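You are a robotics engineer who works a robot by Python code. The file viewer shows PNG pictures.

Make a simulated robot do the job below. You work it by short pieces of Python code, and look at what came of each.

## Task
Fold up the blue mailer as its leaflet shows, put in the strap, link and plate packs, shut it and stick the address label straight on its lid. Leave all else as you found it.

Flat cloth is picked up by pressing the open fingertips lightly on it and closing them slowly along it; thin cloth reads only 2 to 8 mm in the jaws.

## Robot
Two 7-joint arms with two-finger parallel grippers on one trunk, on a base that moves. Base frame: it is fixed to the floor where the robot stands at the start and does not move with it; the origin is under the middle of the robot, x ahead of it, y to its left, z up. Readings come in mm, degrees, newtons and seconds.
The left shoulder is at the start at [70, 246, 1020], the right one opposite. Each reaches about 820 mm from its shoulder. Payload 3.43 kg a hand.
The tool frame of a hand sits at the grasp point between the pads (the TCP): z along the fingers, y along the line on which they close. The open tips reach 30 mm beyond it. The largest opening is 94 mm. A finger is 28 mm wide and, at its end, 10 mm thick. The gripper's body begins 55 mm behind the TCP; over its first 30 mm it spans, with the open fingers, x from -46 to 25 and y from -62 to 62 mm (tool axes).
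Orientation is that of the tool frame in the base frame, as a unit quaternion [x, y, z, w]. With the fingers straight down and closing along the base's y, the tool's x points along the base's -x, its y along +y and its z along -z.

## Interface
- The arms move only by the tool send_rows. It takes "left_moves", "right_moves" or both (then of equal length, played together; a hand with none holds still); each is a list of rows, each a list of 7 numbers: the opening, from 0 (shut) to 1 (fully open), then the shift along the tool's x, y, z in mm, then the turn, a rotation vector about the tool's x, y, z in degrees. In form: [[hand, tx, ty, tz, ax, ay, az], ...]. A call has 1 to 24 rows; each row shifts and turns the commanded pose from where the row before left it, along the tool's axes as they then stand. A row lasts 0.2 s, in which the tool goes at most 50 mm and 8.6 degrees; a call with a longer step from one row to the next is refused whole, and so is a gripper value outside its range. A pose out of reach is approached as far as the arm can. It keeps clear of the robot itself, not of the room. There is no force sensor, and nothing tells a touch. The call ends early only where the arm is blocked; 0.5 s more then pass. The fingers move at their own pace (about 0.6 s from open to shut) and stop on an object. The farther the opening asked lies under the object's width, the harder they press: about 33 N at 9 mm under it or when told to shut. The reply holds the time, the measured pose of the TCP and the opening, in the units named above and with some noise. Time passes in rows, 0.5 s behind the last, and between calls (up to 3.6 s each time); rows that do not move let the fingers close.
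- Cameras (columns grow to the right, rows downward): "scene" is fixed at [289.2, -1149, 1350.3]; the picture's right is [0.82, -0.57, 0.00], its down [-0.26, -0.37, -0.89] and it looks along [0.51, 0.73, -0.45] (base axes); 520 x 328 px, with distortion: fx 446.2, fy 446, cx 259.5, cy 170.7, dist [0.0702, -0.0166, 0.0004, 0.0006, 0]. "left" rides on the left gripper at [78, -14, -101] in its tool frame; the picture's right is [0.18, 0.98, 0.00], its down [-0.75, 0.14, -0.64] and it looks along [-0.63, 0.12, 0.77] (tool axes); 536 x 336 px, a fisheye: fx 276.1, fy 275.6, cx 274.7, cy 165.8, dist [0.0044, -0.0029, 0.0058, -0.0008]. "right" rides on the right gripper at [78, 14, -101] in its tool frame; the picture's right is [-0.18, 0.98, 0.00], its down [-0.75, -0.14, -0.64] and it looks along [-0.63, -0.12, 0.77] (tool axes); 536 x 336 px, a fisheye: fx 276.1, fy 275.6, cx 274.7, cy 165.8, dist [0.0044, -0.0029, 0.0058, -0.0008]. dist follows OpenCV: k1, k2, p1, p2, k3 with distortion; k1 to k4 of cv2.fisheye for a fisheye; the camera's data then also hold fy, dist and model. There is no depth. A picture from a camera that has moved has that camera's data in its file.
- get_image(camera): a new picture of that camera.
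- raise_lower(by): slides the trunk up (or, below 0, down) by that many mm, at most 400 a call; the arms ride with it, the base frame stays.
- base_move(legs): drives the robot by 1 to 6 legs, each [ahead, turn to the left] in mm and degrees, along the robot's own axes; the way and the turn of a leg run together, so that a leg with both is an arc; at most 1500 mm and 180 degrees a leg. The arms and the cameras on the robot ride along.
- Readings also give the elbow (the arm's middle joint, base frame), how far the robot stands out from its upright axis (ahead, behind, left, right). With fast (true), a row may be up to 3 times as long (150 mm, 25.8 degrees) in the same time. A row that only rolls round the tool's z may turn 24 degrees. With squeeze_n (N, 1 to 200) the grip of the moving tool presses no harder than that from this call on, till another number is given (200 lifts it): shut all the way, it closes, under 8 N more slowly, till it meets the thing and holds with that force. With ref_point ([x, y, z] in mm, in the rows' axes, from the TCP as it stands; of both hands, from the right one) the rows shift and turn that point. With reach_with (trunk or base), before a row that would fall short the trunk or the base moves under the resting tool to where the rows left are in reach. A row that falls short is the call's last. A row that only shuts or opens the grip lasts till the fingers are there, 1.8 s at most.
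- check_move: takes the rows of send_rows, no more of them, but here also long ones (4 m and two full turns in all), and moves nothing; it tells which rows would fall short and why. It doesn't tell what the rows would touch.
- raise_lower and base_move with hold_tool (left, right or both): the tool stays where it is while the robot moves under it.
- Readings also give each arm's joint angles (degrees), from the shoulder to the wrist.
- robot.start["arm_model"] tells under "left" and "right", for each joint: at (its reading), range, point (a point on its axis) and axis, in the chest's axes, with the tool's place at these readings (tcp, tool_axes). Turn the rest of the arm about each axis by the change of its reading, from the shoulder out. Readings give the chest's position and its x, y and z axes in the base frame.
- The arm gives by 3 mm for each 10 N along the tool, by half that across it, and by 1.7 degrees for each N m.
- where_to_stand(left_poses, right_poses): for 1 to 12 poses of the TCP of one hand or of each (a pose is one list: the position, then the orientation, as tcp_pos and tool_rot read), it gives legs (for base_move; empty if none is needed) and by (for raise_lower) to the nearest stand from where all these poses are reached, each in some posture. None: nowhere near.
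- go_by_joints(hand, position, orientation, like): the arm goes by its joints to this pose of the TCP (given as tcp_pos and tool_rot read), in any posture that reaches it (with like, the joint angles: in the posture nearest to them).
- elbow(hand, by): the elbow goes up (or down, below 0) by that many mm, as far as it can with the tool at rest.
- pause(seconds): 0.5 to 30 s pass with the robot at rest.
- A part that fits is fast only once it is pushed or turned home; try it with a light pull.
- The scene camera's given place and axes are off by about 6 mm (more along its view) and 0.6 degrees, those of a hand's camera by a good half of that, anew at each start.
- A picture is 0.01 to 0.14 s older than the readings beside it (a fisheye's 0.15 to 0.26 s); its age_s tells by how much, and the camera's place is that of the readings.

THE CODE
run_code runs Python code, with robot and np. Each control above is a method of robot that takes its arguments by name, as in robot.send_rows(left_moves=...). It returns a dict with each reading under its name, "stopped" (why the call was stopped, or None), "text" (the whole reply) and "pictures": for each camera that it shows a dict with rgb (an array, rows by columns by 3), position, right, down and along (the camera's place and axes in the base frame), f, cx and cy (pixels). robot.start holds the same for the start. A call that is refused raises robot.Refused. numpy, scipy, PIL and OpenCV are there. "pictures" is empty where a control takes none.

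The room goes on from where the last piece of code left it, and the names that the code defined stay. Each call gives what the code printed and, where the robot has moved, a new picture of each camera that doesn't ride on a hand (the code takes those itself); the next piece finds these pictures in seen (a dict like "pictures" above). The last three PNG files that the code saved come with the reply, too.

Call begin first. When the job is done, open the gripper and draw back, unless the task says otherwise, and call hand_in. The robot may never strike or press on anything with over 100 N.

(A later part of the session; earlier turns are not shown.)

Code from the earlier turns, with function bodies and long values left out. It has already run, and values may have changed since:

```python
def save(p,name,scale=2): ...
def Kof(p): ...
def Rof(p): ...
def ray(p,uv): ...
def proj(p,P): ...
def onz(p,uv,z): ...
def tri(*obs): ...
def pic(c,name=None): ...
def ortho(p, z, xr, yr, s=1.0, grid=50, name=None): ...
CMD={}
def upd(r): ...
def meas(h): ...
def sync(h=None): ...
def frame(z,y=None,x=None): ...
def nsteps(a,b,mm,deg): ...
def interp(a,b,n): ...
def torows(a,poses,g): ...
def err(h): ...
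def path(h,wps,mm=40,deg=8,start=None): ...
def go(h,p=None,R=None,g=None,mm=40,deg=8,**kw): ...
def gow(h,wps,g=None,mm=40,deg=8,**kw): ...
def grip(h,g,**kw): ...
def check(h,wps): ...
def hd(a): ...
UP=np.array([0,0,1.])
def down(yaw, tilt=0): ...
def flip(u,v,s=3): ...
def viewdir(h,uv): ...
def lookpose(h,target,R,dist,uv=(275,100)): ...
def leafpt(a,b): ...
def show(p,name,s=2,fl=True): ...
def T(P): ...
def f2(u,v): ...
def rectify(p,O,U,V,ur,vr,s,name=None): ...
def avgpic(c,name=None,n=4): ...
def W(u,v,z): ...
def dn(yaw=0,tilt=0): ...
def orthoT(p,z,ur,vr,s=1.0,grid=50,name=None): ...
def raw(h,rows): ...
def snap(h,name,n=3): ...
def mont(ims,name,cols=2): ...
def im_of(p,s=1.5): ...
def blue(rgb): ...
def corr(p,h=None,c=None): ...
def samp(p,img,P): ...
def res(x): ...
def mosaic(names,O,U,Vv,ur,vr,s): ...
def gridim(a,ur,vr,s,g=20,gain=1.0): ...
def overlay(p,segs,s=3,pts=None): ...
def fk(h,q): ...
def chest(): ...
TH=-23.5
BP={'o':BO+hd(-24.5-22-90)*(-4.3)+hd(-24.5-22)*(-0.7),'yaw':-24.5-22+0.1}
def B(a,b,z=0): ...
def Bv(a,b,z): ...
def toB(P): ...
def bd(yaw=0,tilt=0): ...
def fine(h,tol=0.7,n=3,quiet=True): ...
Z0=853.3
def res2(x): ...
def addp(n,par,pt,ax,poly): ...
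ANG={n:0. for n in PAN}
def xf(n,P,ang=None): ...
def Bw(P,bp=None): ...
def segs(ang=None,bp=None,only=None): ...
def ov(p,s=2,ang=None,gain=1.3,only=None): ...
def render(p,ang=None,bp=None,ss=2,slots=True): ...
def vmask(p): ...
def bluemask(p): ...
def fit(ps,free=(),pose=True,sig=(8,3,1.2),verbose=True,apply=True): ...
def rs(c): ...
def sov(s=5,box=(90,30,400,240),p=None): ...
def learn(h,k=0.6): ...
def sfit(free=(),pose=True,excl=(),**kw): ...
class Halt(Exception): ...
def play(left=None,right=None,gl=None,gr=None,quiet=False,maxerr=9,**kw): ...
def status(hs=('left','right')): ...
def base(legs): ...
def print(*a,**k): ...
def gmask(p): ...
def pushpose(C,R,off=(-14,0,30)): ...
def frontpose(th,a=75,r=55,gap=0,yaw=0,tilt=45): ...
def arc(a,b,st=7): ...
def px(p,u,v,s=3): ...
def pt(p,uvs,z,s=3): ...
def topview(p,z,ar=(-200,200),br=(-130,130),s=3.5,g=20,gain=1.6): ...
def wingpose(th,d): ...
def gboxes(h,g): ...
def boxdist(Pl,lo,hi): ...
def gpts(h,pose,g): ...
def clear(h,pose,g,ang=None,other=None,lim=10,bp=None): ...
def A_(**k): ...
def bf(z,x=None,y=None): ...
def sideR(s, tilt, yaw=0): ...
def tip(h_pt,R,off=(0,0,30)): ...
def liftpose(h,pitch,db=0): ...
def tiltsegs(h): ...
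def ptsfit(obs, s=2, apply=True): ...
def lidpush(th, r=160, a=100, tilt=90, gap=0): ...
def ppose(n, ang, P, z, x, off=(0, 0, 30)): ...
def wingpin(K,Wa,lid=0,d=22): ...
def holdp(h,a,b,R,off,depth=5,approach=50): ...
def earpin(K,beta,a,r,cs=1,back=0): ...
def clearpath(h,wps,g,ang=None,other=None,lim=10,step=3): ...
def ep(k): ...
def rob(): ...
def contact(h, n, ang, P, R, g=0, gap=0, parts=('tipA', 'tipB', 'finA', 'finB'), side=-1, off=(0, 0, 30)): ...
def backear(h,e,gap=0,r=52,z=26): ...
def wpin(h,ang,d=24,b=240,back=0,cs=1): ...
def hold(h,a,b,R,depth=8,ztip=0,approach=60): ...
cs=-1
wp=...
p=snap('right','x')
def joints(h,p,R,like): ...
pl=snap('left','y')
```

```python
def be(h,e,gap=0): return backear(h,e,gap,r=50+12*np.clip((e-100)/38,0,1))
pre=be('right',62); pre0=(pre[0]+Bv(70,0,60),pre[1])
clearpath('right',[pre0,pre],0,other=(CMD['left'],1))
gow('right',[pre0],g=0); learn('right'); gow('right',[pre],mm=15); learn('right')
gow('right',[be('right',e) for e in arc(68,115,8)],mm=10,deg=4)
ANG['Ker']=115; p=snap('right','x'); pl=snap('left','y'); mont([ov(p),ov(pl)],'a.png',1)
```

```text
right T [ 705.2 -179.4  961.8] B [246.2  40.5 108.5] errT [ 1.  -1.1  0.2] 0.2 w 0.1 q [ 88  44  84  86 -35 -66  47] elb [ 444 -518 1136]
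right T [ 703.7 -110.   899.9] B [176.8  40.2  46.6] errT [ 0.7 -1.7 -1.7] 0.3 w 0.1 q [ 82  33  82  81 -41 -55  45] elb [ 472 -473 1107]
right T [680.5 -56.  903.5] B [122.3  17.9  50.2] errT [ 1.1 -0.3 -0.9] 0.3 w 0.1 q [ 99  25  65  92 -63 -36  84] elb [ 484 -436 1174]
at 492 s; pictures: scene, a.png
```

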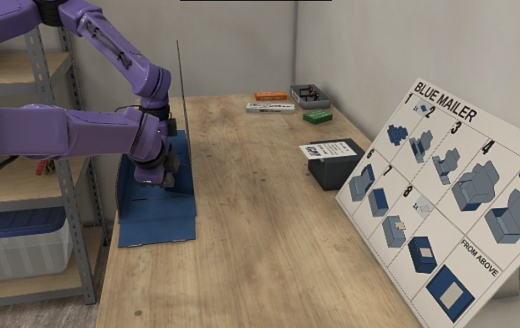

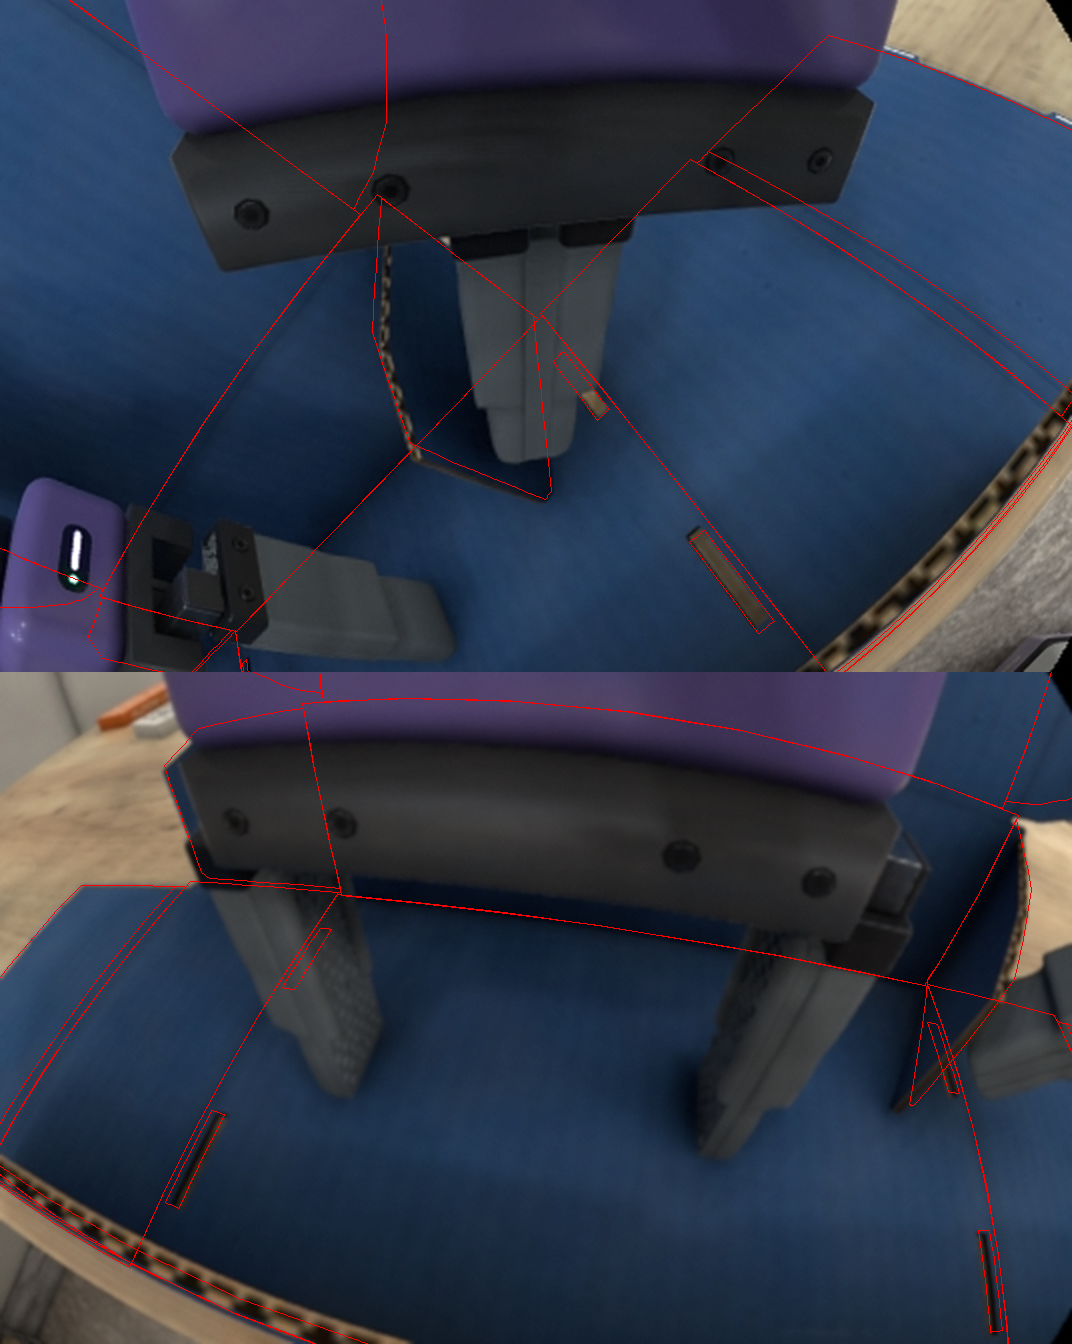

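```python
gow('right',[be('right',e) for e in arc(120,137,6)],mm=10,deg=4)
ANG['Ker']=137; p=snap('right','x'); i1=ov(p)
gow('right',[be('right',e) for e in arc(130,72,10)],mm=12,deg=5)
ANG['Ker']=90; p=snap('right','x'); pl=snap('left','y'); mont([i1,ov(p)],'a.png',1); ov(pl).save('b.png')
```

```text
right T [678.5 -32.5 903.8] B [98.8 16.3 50.5] errT [-0.1 -0.6 -1.5] 0.2 w 0.1 q [104  17  60  91 -69 -34 102] elb [ 495 -401 1196]
right T [ 694.8 -101.   903.4] B [167.6  31.5  50.1] errT [-0.8 -0.9  1.2] 0.2 w 0.1 q [ 87  33  78  86 -44 -51  51] elb [ 472 -474 1118]
at 497 s; pictures: scene, a.png, b.png
```

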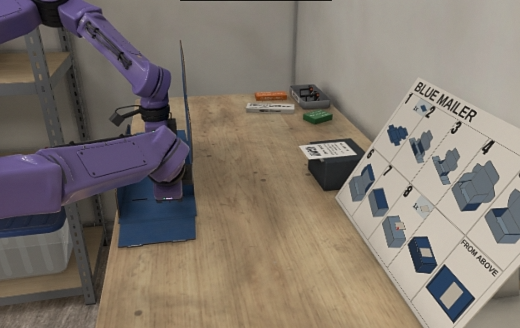

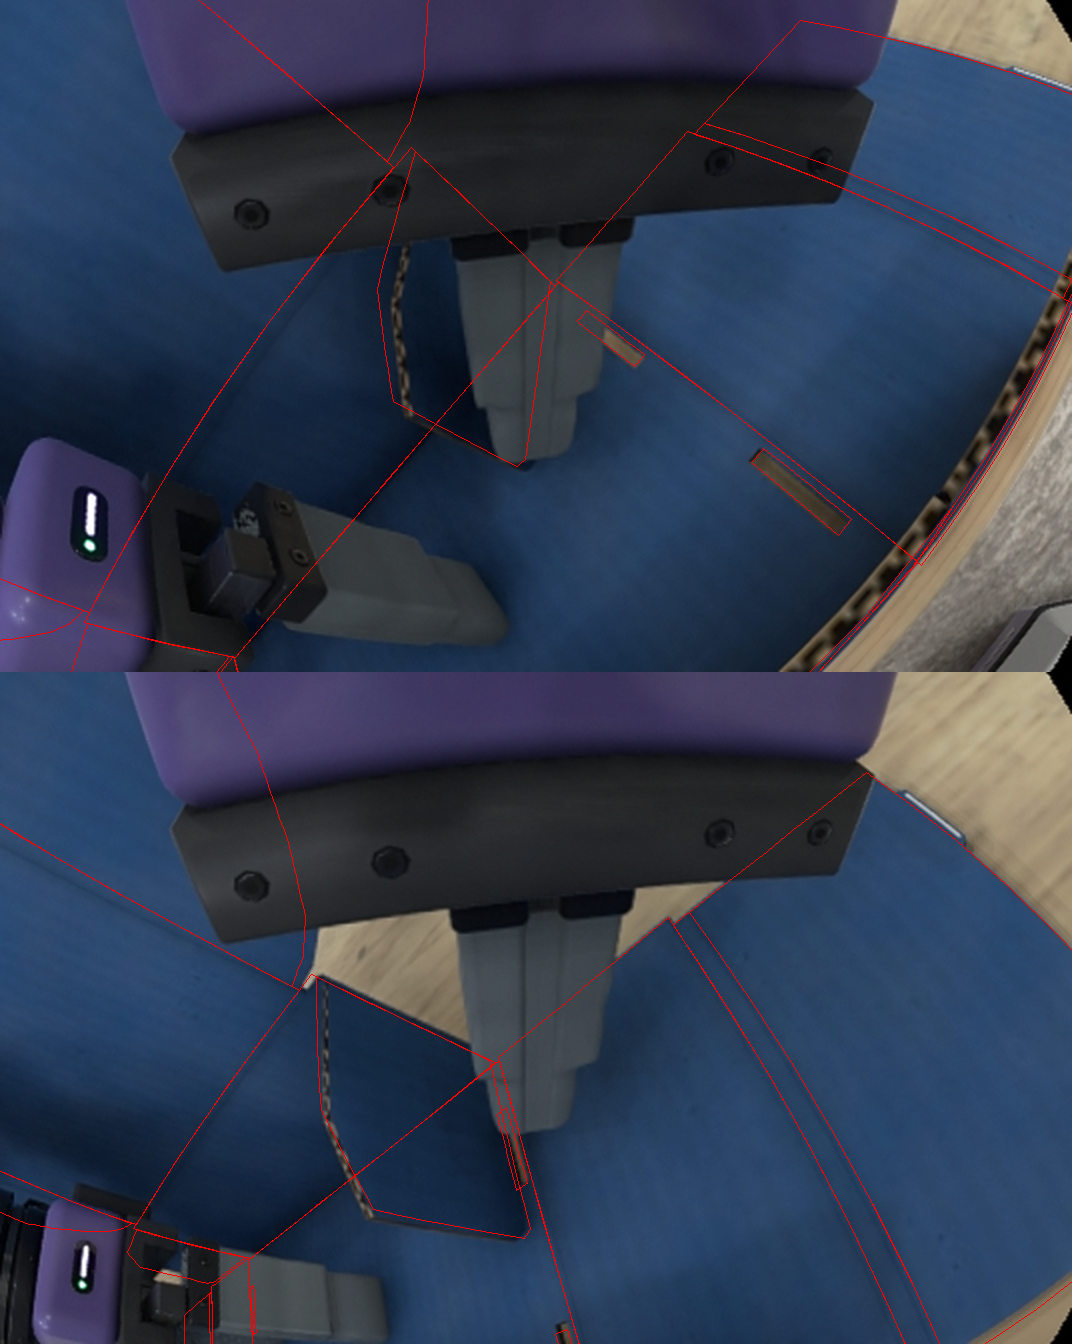

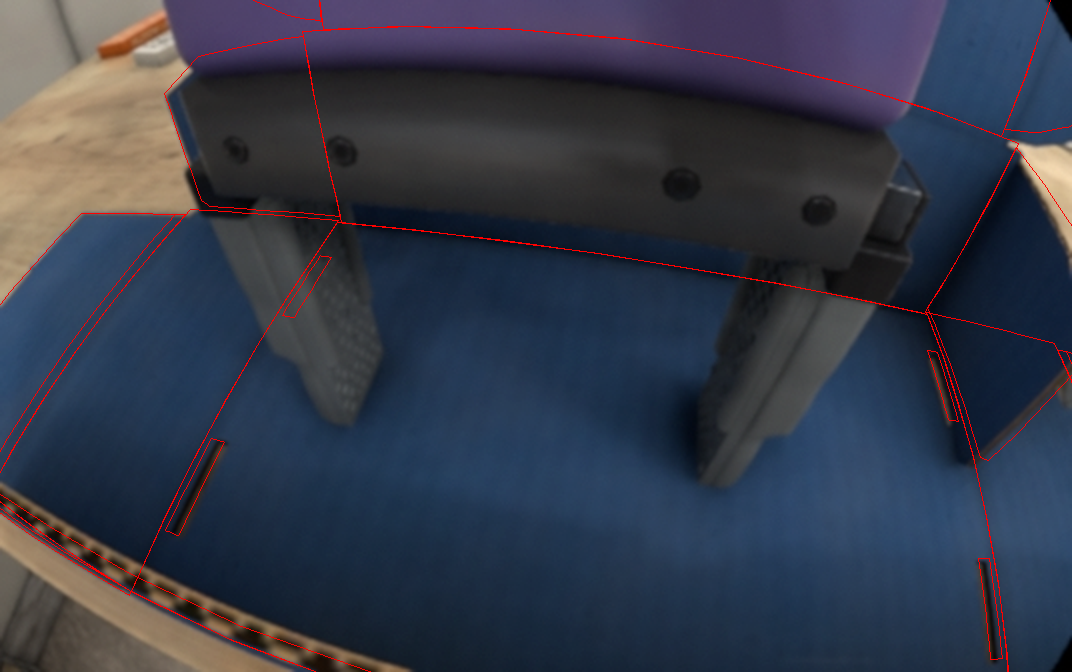

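```python
ANG['Ker']=93; ANG['K']=89.5; ANG['F']=90.5
def fe(h,e,gap=0,z=24):
    s=1 if h=='right' else -1; n='Fe'+h[0]; t=np.radians(min(e,100)); d=np.array([-s*np.sin(t),np.cos(t),0])
    f=np.clip((e-70)/67,0,1); y=np.radians(-s*25*f)
    R=bf(d*np.sin(np.radians(16))+np.array([0,0,-np.cos(np.radians(16))]),x=(np.sin(y)*-1,-np.cos(y),0))
    r=np.interp(e,[0,45,90,138],[54,58,52,56])
    return contact(h,n,A_(**{n:e}),(s*(117.3+r),-76.2-z),R,gap=gap)
for e in (0,20,45,70,90,105,120,137):
    w=fe('right',e); print(e,toB(w[0]),clear('right',w,0,A_(Fer=e),(CMD['left'],1),lim=12))
pre=fe('right',0,gap=14); pre0=(pre[0]+Bv(20,-5,85),pre[1])
print(check('right',[(B(240,10,140),sideR(1,35)),pre0,pre]+[fe('right',e) for e in arc(0,138,15)])['text'])
```

```text
0 [ 171.3 -100.5   53. ] Fer-tipB:0
20 [178.9 -82.1  52.8] Fer-tipA:0
45 [177.2 -53.9  52.6] Fer-tipA:0
70 [159.  -33.   52.4] Fer-tipA:0
90 [139.3 -24.   52.4] Fer-tipA:0
105 [123.7 -19.9  52.4] Fer-tipA:0 Ker-tipB:10
120 [110.6 -20.2  52.4] Fer-tipA:0 Ker-finB:7
137 [ 95.5 -24.7  52.4] Fer-tipA:0
every row is in reach
at 497 s; pictures: scene
```

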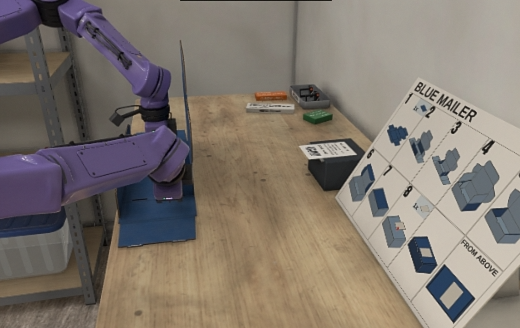

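```python
w0=(B(240,10,140),sideR(1,35))
clearpath('right',[w0,pre0,pre],0,other=(CMD['left'],1))
gow('right',[w0,pre0],g=0); learn('right'); gow('right',[pre],mm=15); learn('right')
gow('right',[fe('right',e) for e in arc(0,136,8)],mm=10,deg=4)
ANG['Fer']=136; p=snap('right','x'); i1=ov(p)
gow('right',[fe('right',e) for e in arc(128,72,10)],mm=12,deg=5)
go('right',CMD['right'][0]+Bv(5,0,80),mm=25); go('right',B(120,0,175),bd(0),g=1)
ANG['Fer']=90; p=snap('right','x'); mont([i1,ov(p)],'a.png',1); topview(p,74,(60,180),(-100,100),5,10).save('b.png')
```

```text
right T [ 542.6 -124.1  993.1] B [ 188.1 -121.1  139.8] errT [-1.7  3.2  1.7] 0.2 w 0.1 q [129  24  64 122 -58 -77 113] elb [ 435 -429 1299]
right T [ 549.5 -107.7  904.8] B [ 171.9 -114.    51.5] errT [ 0.5 -0.6 -1.6] 0.1 w 0.1 q [118  16  58 119 -74 -69 119] elb [ 473 -399 1257]
right T [637.2 -33.3 905.5] B [ 98.9 -25.   52.2] errT [-0.6 -2.6 -0.2] 0.4 w 0.1 q [ 97  12  73  82 -50 -74  61] elb [ 501 -373 1167]
right T [633.6 -92.7 904.3] B [158.3 -29.6  51. ] errT [ 2.2 -1.1 -1.4] 0.2 w 0.1 q [105  23  65  98 -60 -63  86] elb [ 484 -429 1194]
right T [630.1 -98.8 984. ] B [164.3 -33.2 130.7] errT [-1.4 -2.2 -1.7] 0.2 w 0.1 q [112  26  69 100 -50 -72  87] elb [ 471 -444 1233]
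right T [ 663.   -54.7 1025.4] B [120.8   0.4 172.1] errT [ 0.4 -0.8 -2.9] 0.5 w 93.5 q [116   4  68  72 -29 -97  89] elb [ 478 -328 1255]
at 510 s; pictures: scene, a.png, b.png
```

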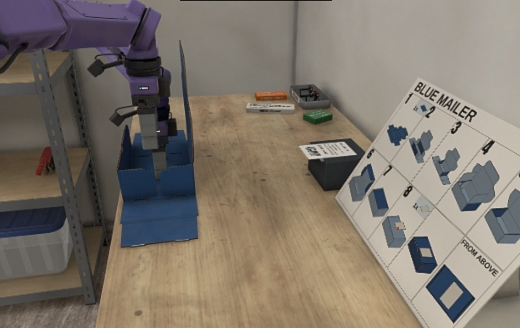

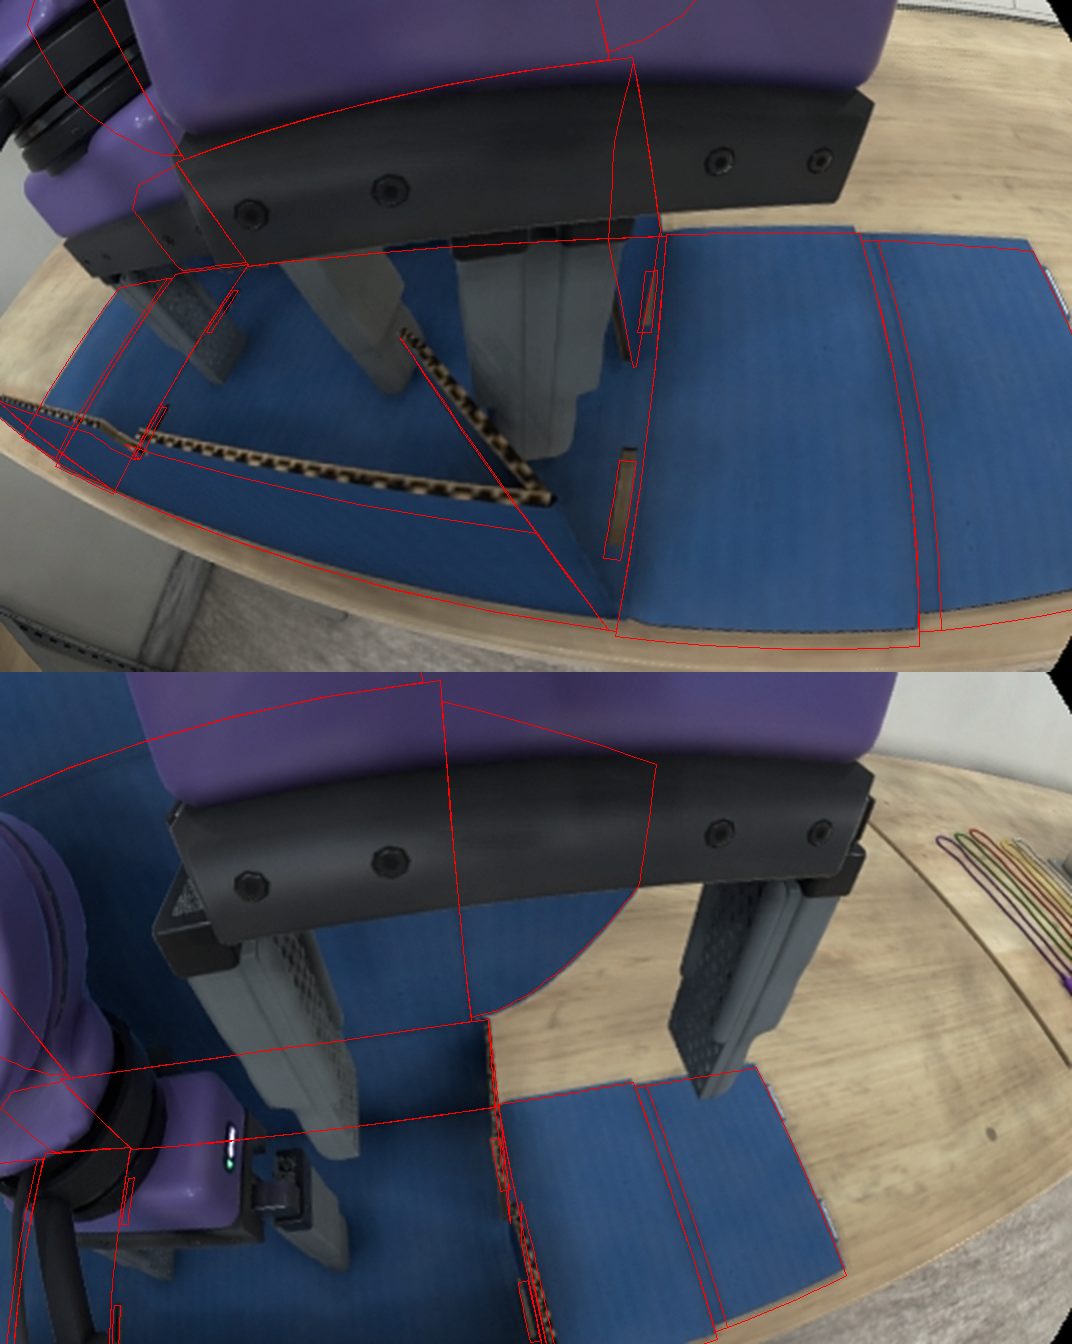

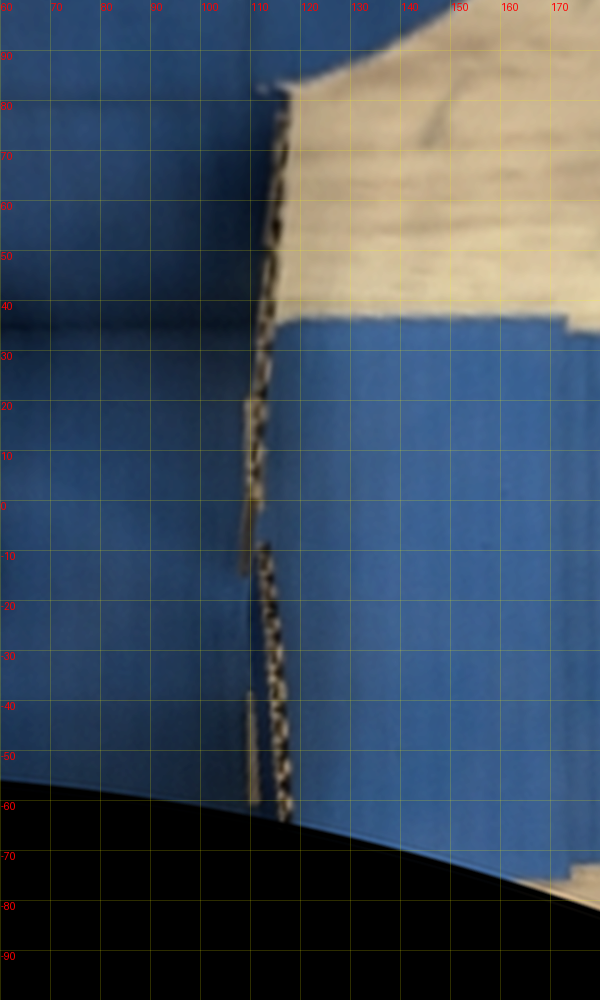

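```python
ANG['Fer']=93.5; ANG['Ker']=94
go('left',CMD['left'][0]+UP*35,mm=10); gow('left',[(B(-40,-5,135),bd(0)),(B(-130,-10,170),bd(0))])
go('right',B(60,-10,165),bd(0))
p=snap('right','x'); pl=snap('left','y'); fit([p,pl],sig=(3,1.2)); mont([ov(pl),ov(p)],'a.png',1)
hold('right',25,5,bd(0),8)
for e in (0,45,90,115,138):
    w=be('left',e); print(e,toB(w[0]),clear('left',w,0,A_(Kel=e),(CMD['right'],1),lim=12))
pre=be('left',0,gap=14); pre0=(pre[0]+Bv(-70,0,40),pre[1]); w0=(B(-270,0,160),sideR(-1,30))
print(check('left',[w0,pre0,pre]+[be('left',e) for e in arc(0,138,15)])['text'])
```

```text
left T [665.7  92.7 910.1] B [-26.6   5.7  56.8] errT [ 0.3 -1.   0.3] 0.2 w 94.0 q [116  36  50  96 -48 -77  72] elb [ 438  301 1230]
left T [ 648.3  196.7 1023.8] B [-130.8   -9.9  170.5] errT [0.1 0.8 0.5] 0.1 w 94.0 q [133  52  48 100 -37 -97  66] elb [ 363  368 1256]
right T [ 652.9    6.9 1018.6] B [ 59.   -8.6 165.3] errT [1.4 1.  0.3] 0.5 w 93.5 q [113  -7  69  62 -28 -99  92] elb [ 477 -276 1240]
box at [661.4  65.2 853.3] yaw 1.13 {} rms 0.1093
right T [666.5  40.  882.4] B [25.4  4.2 29.1] errT [-0.8 -0.4  7.1] 0.3 w 93.4 q [ 97 -18  61  46 -38 -87  82] elb [ 477 -224 1155]
0 [-188.5   93.5   47.1] Kel-finB:0
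45 [-185.8   53.    47.4] Kel-tipB:0
90 [-148.3   23.1   49. ] Kel-tipB:0
115 [-122.3   16.2   50.2] Kel-tipB:0
138 [-97.3  16.1  51. ] Kel-tipB:0
every row is in reach
at 520 s; pictures: scene, a.png
```

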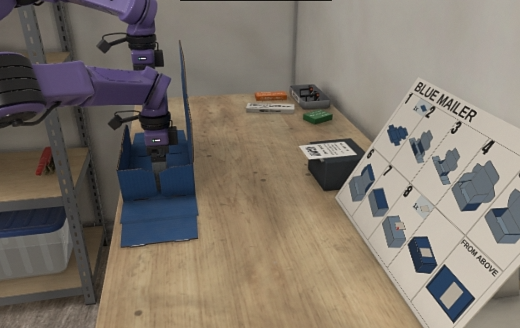

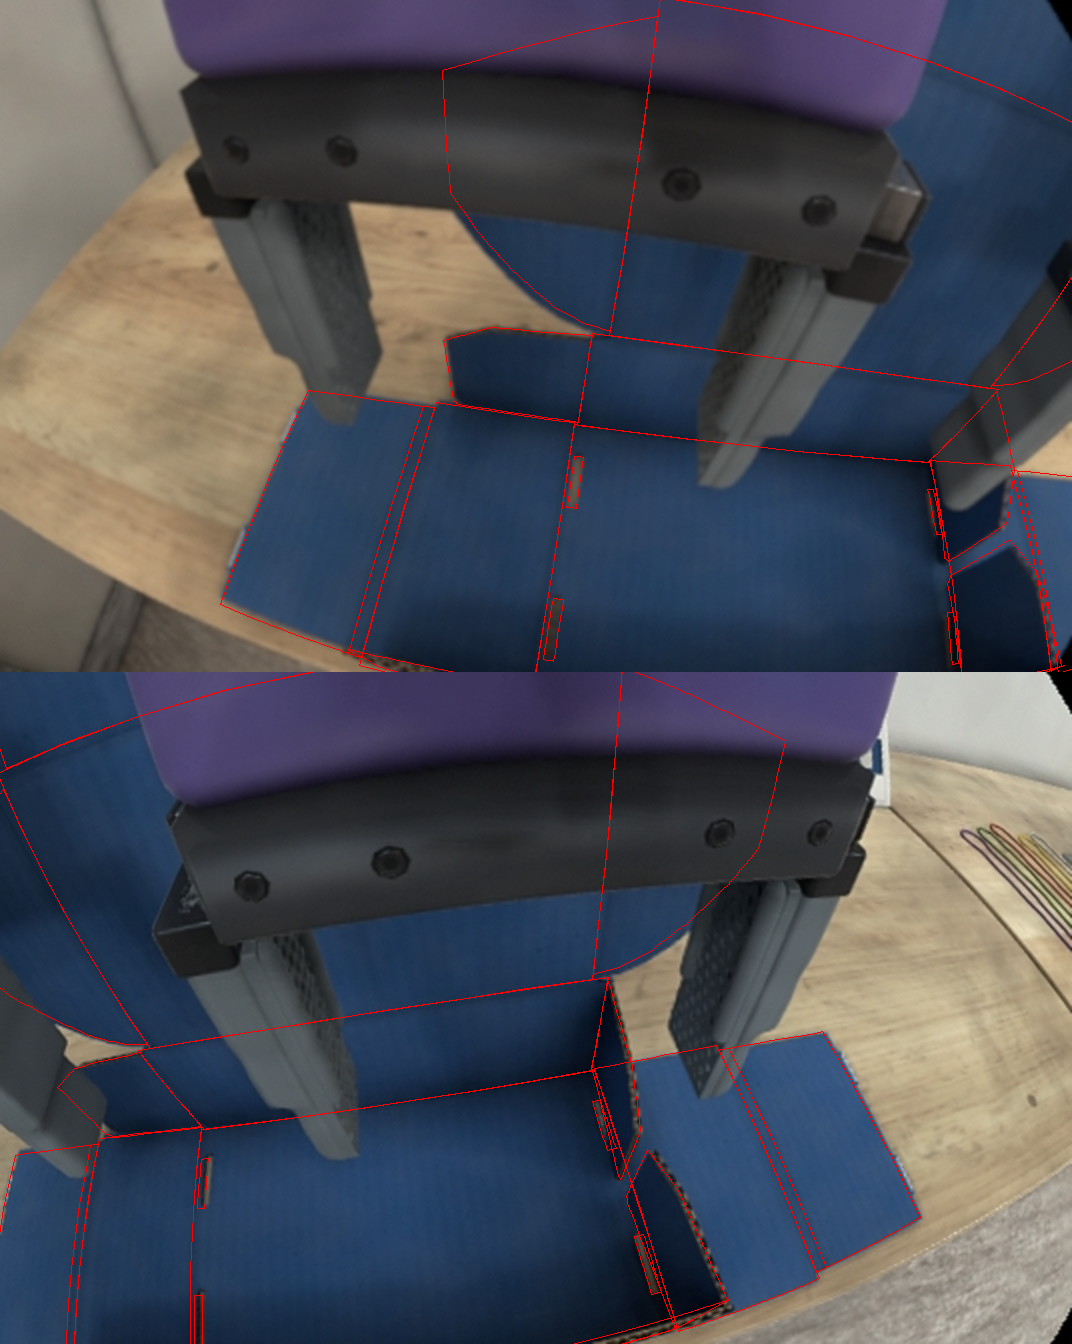

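```python
go('right',CMD['right'][0]-UP*1.5,maxerr=14)
clearpath('left',[w0,pre0,pre],0,other=(CMD['right'],1))
gow('left',[w0,pre0],g=0); learn('left'); gow('left',[pre],mm=15); learn('left')
gow('left',[be('left',e) for e in arc(0,100,8)],mm=10,deg=4)
ANG['Kel']=100; p=snap('right','x'); pl=snap('left','y'); mont([ov(p),ov(pl)],'a.png',1)
```

```text
right T [666.5  40.  882.4] B [25.4  4.2 29.1] errT [-0.8 -0.4  8.6] 0.3 w 93.4 q [ 97 -18  61  46 -38 -87  82] elb [ 477 -224 1155]
Traceback (most recent call last):
  File "code99", line 4, in <module>
    gow('left',[w0,pre0],g=0); learn('left'); gow('left',[pre],mm=15); learn('left')
    ~~~^^^^^^^^^^^^^^^^^^^^^^
  File "code4", line 60, in gow
    return play(**{h:path(h,wps,mm,deg),'g'+h[0]:g},**kw)
  File "code38", line 17, in play
    if not t.startswith('every'): raise Halt(t)
                                  ^^^^^^^^^^^^^
Halt: left hand would fall short: row 8 (row 8: the arm is stretched; short by 4.0 mm and 0.0 degrees; the last pose is in reach with the trunk moved by -50.0 mm; with reach_with the robot looks for a place from which the rows are in reach)
at 520 s; pictures: scene
```

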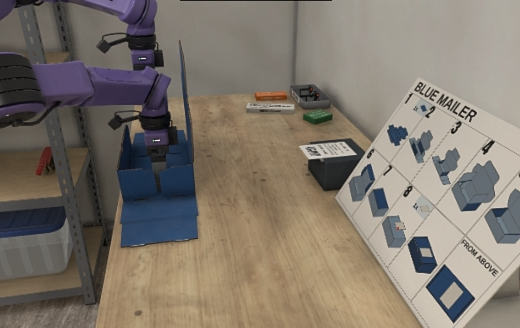

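```python
pre=be('left',0,gap=10); pre0=(pre[0]+Bv(-45,0,35),pre[1]); w0=(B(-260,20,125),sideR(-1,40))
clearpath('left',[w0,pre0,pre],0,other=(CMD['right'],1))
gow('left',[w0,pre0],g=0); learn('left'); gow('left',[pre],mm=15); learn('left')
gow('left',[be('left',e) for e in arc(0,100,8)],mm=10,deg=4)
ANG['Kel']=100; p=snap('right','x'); pl=snap('left','y'); mont([ov(p),ov(pl)],'a.png',1)
```

```text
left T [757.4 301.  937.8] B [-232.   104.7   84.5] errT [ 1.2 -1.5  2.5] 0.1 w 0.0 q [  92   41   59   29   16 -110   17] elb [ 443  323 1131]
left T [757.6 258.8 900. ] B [-189.8  103.3   46.7] errT [-0.3  1.3 -0.3] 0.1 w 0.0 q [ 93  42  57  41  10 -96  13] elb [ 438  328 1127]
left T [676.4 204.5 901.4] B [-138.6   20.2   48.1] errT [-0.9  0.7 -1.4] 0.3 w 0.0 q [115  64  43  92 -20 -58  27] elb [ 345  403 1173]
at 529 s; pictures: scene, a.png
```

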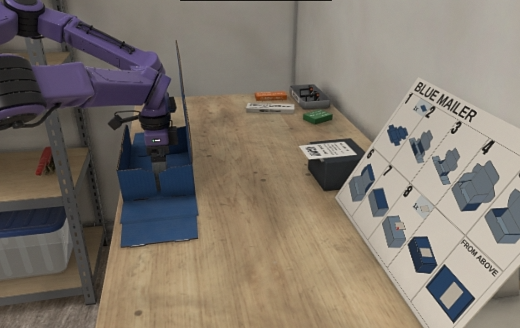

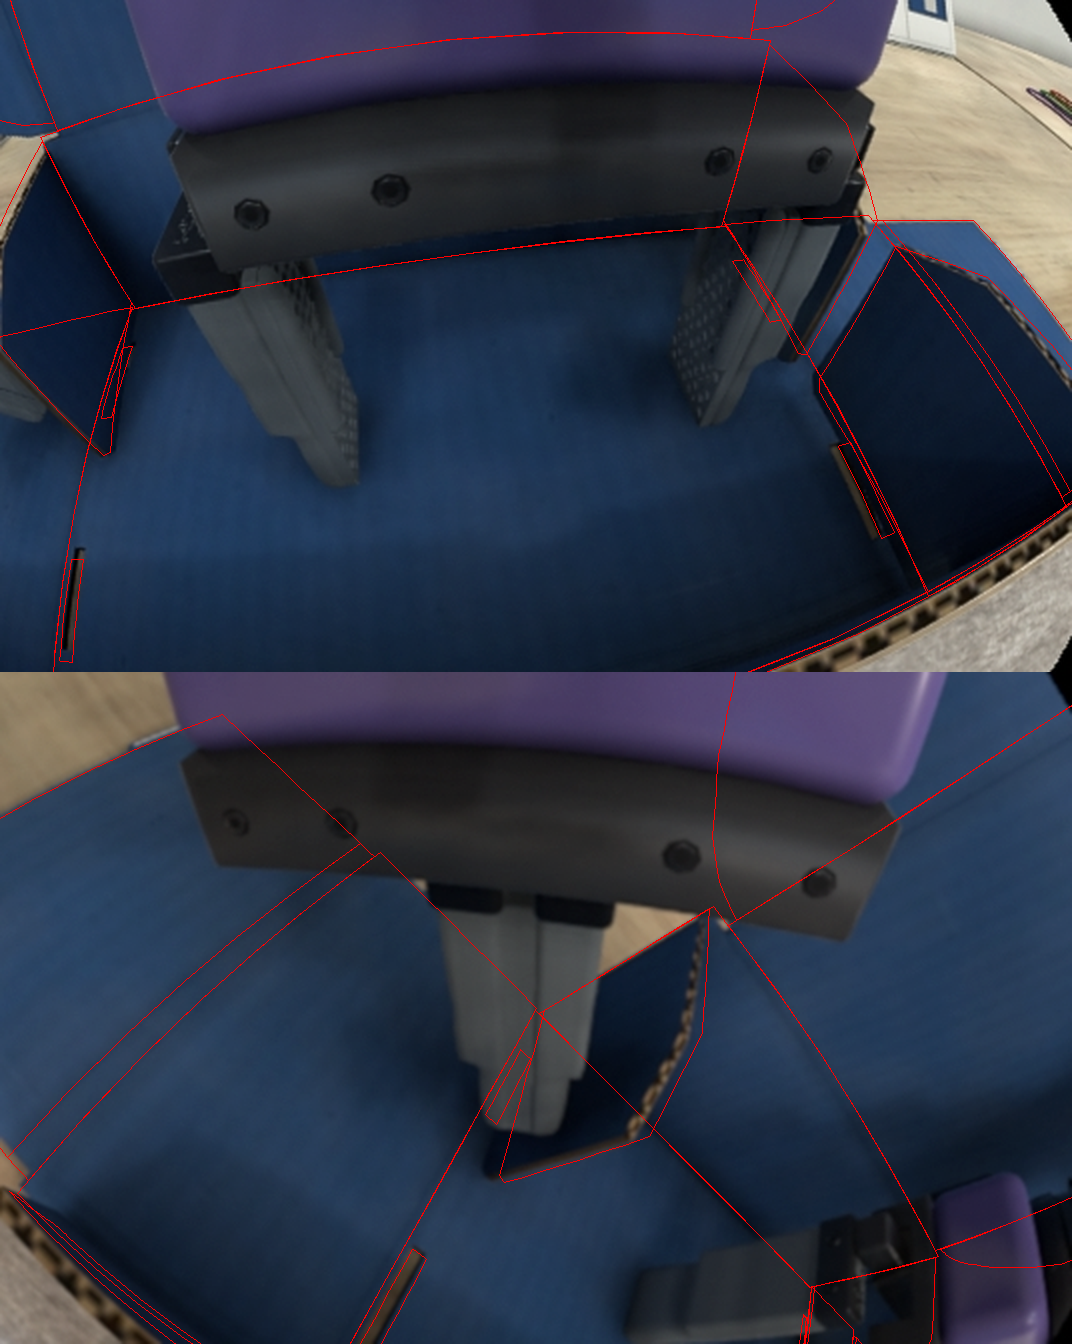

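```python
gow('left',[be('left',e) for e in arc(106,136,6)],mm=10,deg=4)
gow('left',[be('left',e) for e in arc(128,72,10)],mm=12,deg=5)
ANG['Kel']=91; p=snap('right','x'); i1=ov(p)
for e in (0,45,90,105,120,137):
    w=fe('left',e); print(e,toB(w[0]),clear('left',w,0,A_(Fel=e),(CMD['right'],1),lim=12))
pre=fe('left',0,gap=14); pre0=(pre[0]+Bv(-20,-5,85),pre[1]); w0=(B(-240,10,140),sideR(-1,35))
clearpath('left',[w0,pre0,pre],0,other=(CMD['right'],1))
gow('left',[w0,pre0],g=0); learn('left'); gow('left',[pre],mm=15); learn('left')
pl=snap('left','y'); mont([i1,ov(pl)],'a.png',1)
```

```text
left T [672.7 164.8 902.6] B [-99.1  15.   49.3] errT [-0.6 -0.4 -1.7] 0.2 w 0.0 q [123  61  36 103 -38 -43  49] elb [ 352  395 1197]
left T [685.  231.6 901.6] B [-165.4   29.8   48.3] errT [-1.9 -1.1  0.1] 0.3 w 0.0 q [107  62  49  79  -8 -73  16] elb [ 365  398 1159]
0 [-171.3 -100.5   53. ] Fel-tipA:0
45 [-177.2  -53.9   52.6] Fel-tipB:0
90 [-139.3  -24.    52.4] Fel-tipB:0
105 [-123.7  -19.9   52.4] Fel-tipB:0 Kel-tipA:9
120 [-110.6  -20.2   52.4] Fel-tipB:0 Kel-finA:6
137 [-95.5 -24.7  52.4] Fel-tipB:0
left T [534.3 252.1 992.4] B [-191.4 -120.1  139.1] errT [-0.6  0.1  1. ] 0.4 w 0.0 q [ 144   98   47  135  -63 -108   76] elb [ 209  440 1107]
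left T [539.  232.  904.7] B [-171.2 -116.1   51.4] errT [-1.6 -0.2 -1.7] 0.2 w 0.0 q [136  92  35 136 -83 -88  74] elb [ 229  442 1118]
at 538 s; pictures: scene, a.png
```

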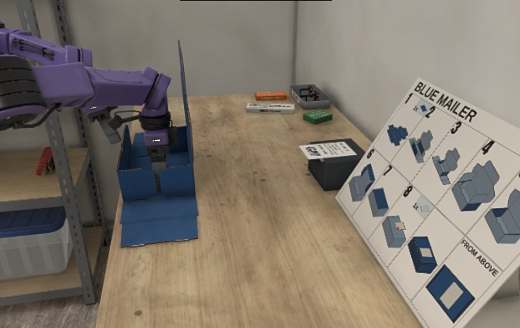

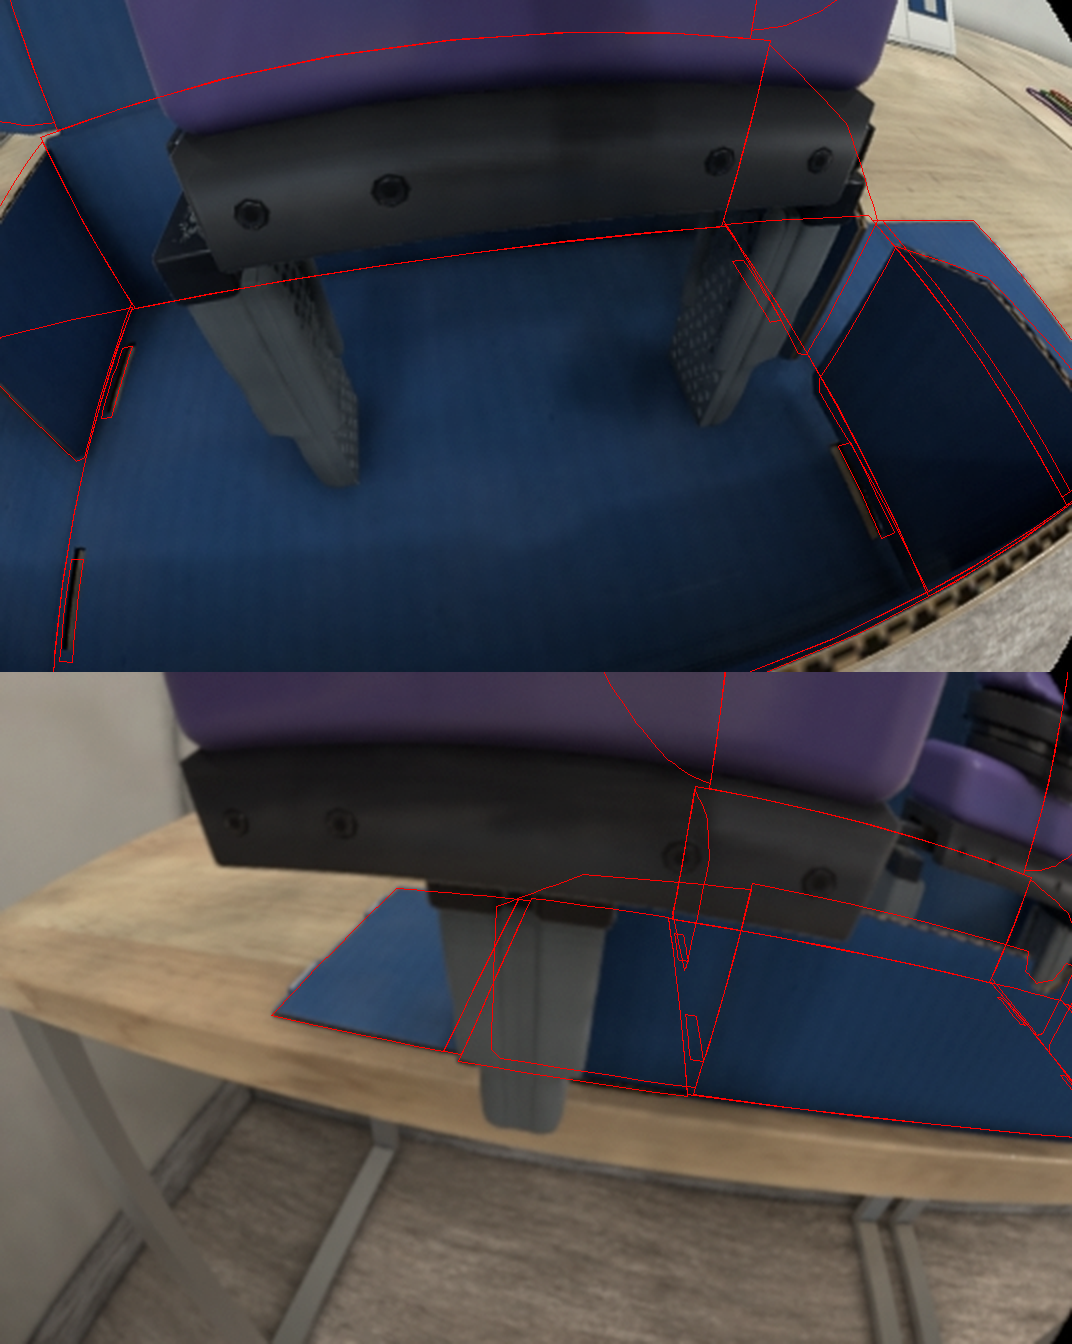

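```python
gow('left',[fe('left',e) for e in arc(0,134,8)],mm=10,deg=4)
gow('left',[fe('left',e) for e in arc(126,72,10)],mm=12,deg=5)
go('left',CMD['left'][0]+Bv(-5,0,80),mm=25); go('left',B(-125,-25,175),bd(0),g=1)
ANG['Fel']=91; p=snap('right','x'); pl=snap('left','y'); mont([ov(p),ov(pl)],'a.png',1); topview(pl,74,(-180,-20),(-100,100),5,10).save('b.png')
```

```text
left T [633.1 164.  905. ] B [-99.7 -24.6  51.7] errT [-1.   1.8 -0.7] 0.4 w 0.0 q [119  56  47 102 -41 -74  29] elb [ 372  379 1200]
left T [624.4 221.4 906. ] B [-157.4  -31.1   52.7] errT [0.6 0.3 0.3] 0.1 w 0.0 q [127  68  39 107 -51 -70  48] elb [ 324  413 1187]
left T [621.2 227.7 985.1] B [-163.9  -34.1  131.8] errT [-2.4  1.6 -0.6] 0.1 w 0.0 q [137  70  42 108 -42 -84  54] elb [ 301  419 1202]
left T [ 631.4  186.8 1027.9] B [-122.6  -25.5  174.6] errT [-0.4 -2.4 -0.4] 0.3 w 93.8 q [140  51  41 104 -34 -94  67] elb [ 354  362 1272]
at 547 s; pictures: scene, a.png, b.png
```

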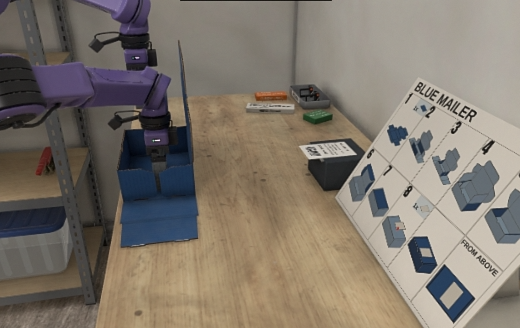

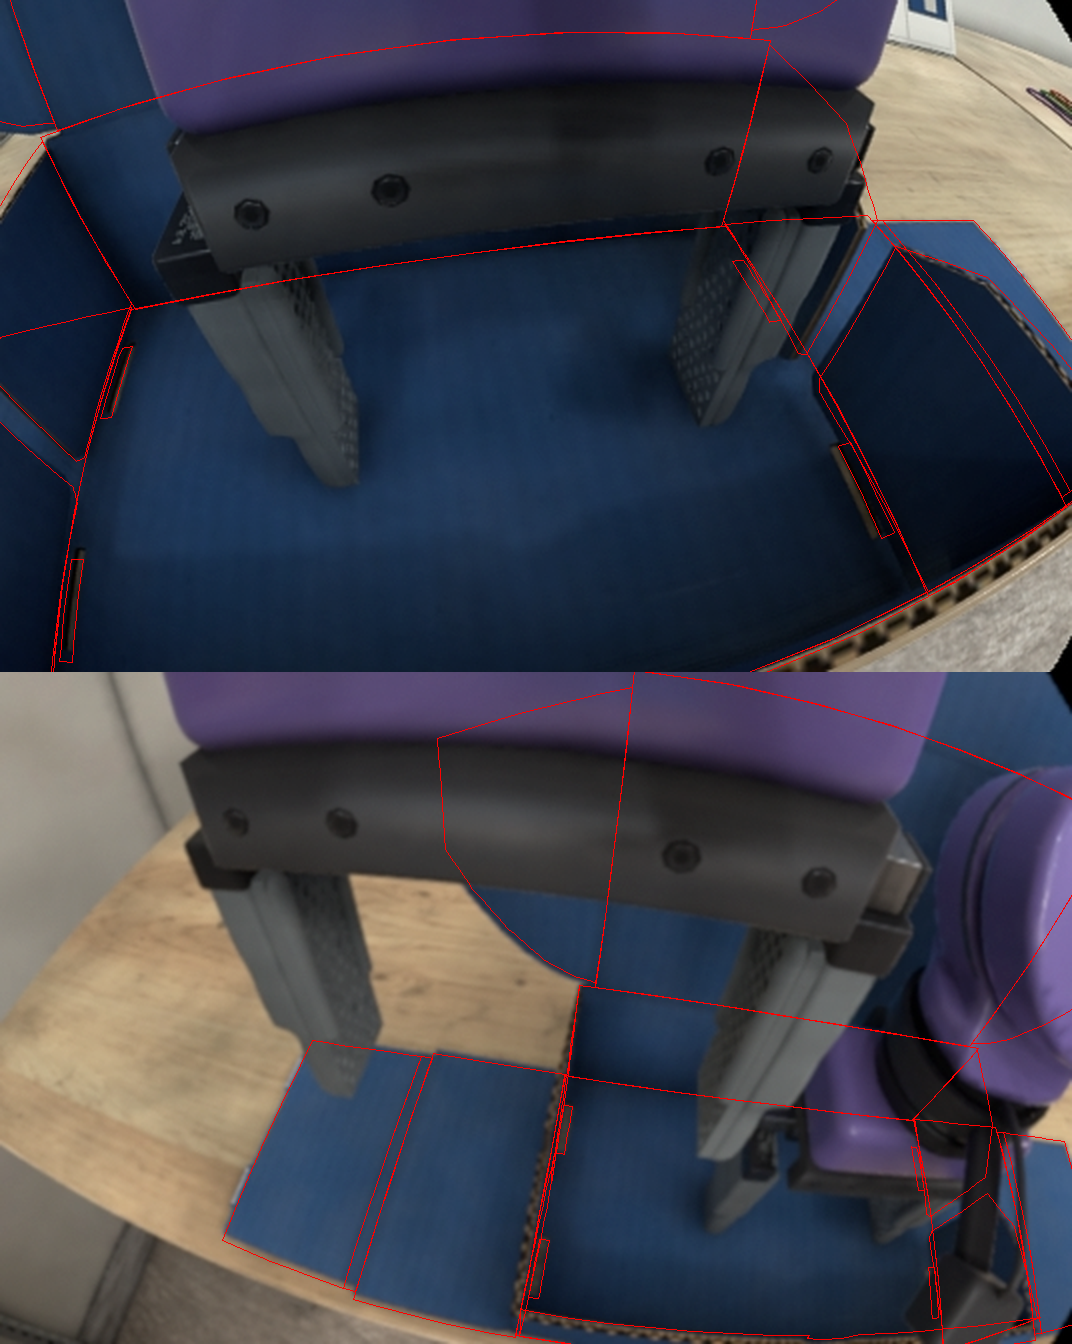

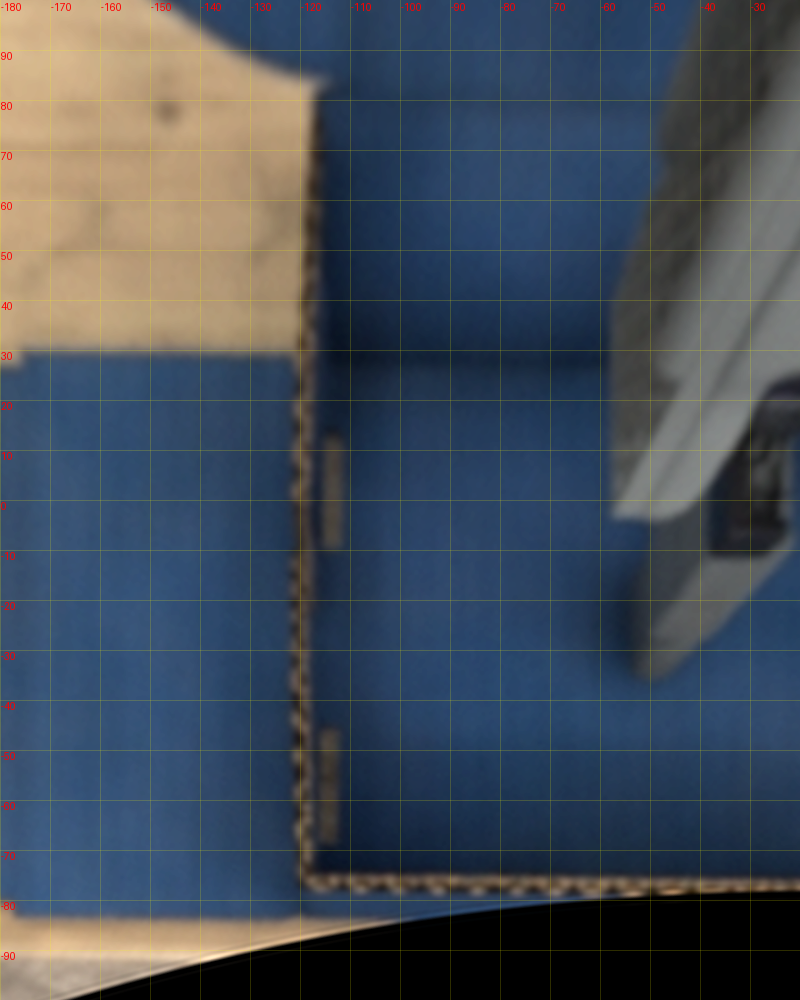

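```python
ANG.update(Fel=89,Kel=88.5,F=90,K=89.5)
go('right',B(25,0,39),mm=6); learn('right')
go('right',B(45,0,39),mm=6); learn('right'); go('right',B(55.5,0,39),mm=3)
go('right',B(10,-30,38),mm=10); learn('right')
go('left',B(-200,-25,185),bd(0))
b0=dict(BP); wp=[(B(0,-60,37),bd(0))]
for f in np.linspace(0,1,6)[1:]:
    BP['o']=b0['o']+(W(612,T(b0['o'])[1],Z0)-b0['o'])*f; BP['yaw']=b0['yaw']+(TH-b0['yaw'])*f; wp.append((B(0,-61.5,37),bd(0)))
gow('right',wp,mm=6)
go('right',B(10,-30,40),mm=8); go('right',B(30,-20,140)); go('right',B(95,-25,170))
ANG.update(Fer=90,Ker=90)
p=snap('right','x'); pl=snap('left','y'); fit([p,pl],sig=(3,1.2)); mont([ov(p),ov(pl)],'a.png',1); topview(p,74,(20,180),(-100,100),5,10).save('b.png')
```

```text
right T [661.2  37.5 893.6] B [27.7 -1.2 40.3] errT [-1.1 -2.8  1.3] 0.2 w 93.5 q [100 -17  62  50 -36 -88  84] elb [ 482 -230 1166]
right T [663.6  21.2 894.3] B [44.1  0.5 41. ] errT [0.5 0.9 2. ] 0.1 w 93.5 q [102 -14  61  55 -36 -86  84] elb [ 485 -244 1175]
right T [664.4   8.9 890.4] B [56.4  0.9 37.1] errT [ 1.  -0.8 -1.9] 0.1 w 93.5 q [102 -11  60  58 -37 -84  84] elb [ 488 -260 1177]
right T [633.2  54.7 890.9] B [  9.5 -28.5  37.6] errT [ 1.4  0.6 -0.4] 0.1 w 93.5 q [102 -19  60  55 -35 -84  88] elb [ 477 -223 1181]
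left T [ 631.1  265.5 1037. ] B [-201.3  -22.8  183.7] errT [ 2.1  1.4 -1.3] 0.2 w 93.8 q [ 144   60   38  101  -36 -100   60] elb [ 324  390 1257]
right T [548.9  74.2 890.3] B [  0.6 -61.8  37. ] errT [-0.3 -0.6  0. ] 0.5 w 93.5 q [108 -18  61  73 -39 -76 100] elb [ 470 -224 1211]
right T [581.3  65.6 892.7] B [  9.8 -29.6  39.4] errT [ 0.4  0.2 -0.6] 0.4 w 93.5 q [107 -17  60  68 -37 -78  95] elb [ 475 -226 1204]
right T [593.2  41.8 993.3] B [ 33.8 -18.2 140. ] errT [ 1.9 -3.7  0. ] 0.4 w 93.5 q [116 -10  67  72 -29 -89  97] elb [ 469 -262 1255]
right T [ 588.5  -21.9 1024.4] B [ 97.4 -24.  171.1] errT [ 1.1 -2.4  1.1] 0.4 w 93.5 q [122   2  67  86 -29 -88  97] elb [ 466 -327 1285]
box at [608.4  68.2 853.3] yaw 0.84 {} rms 0.0799
at 563 s; pictures: scene, a.png, b.png
```

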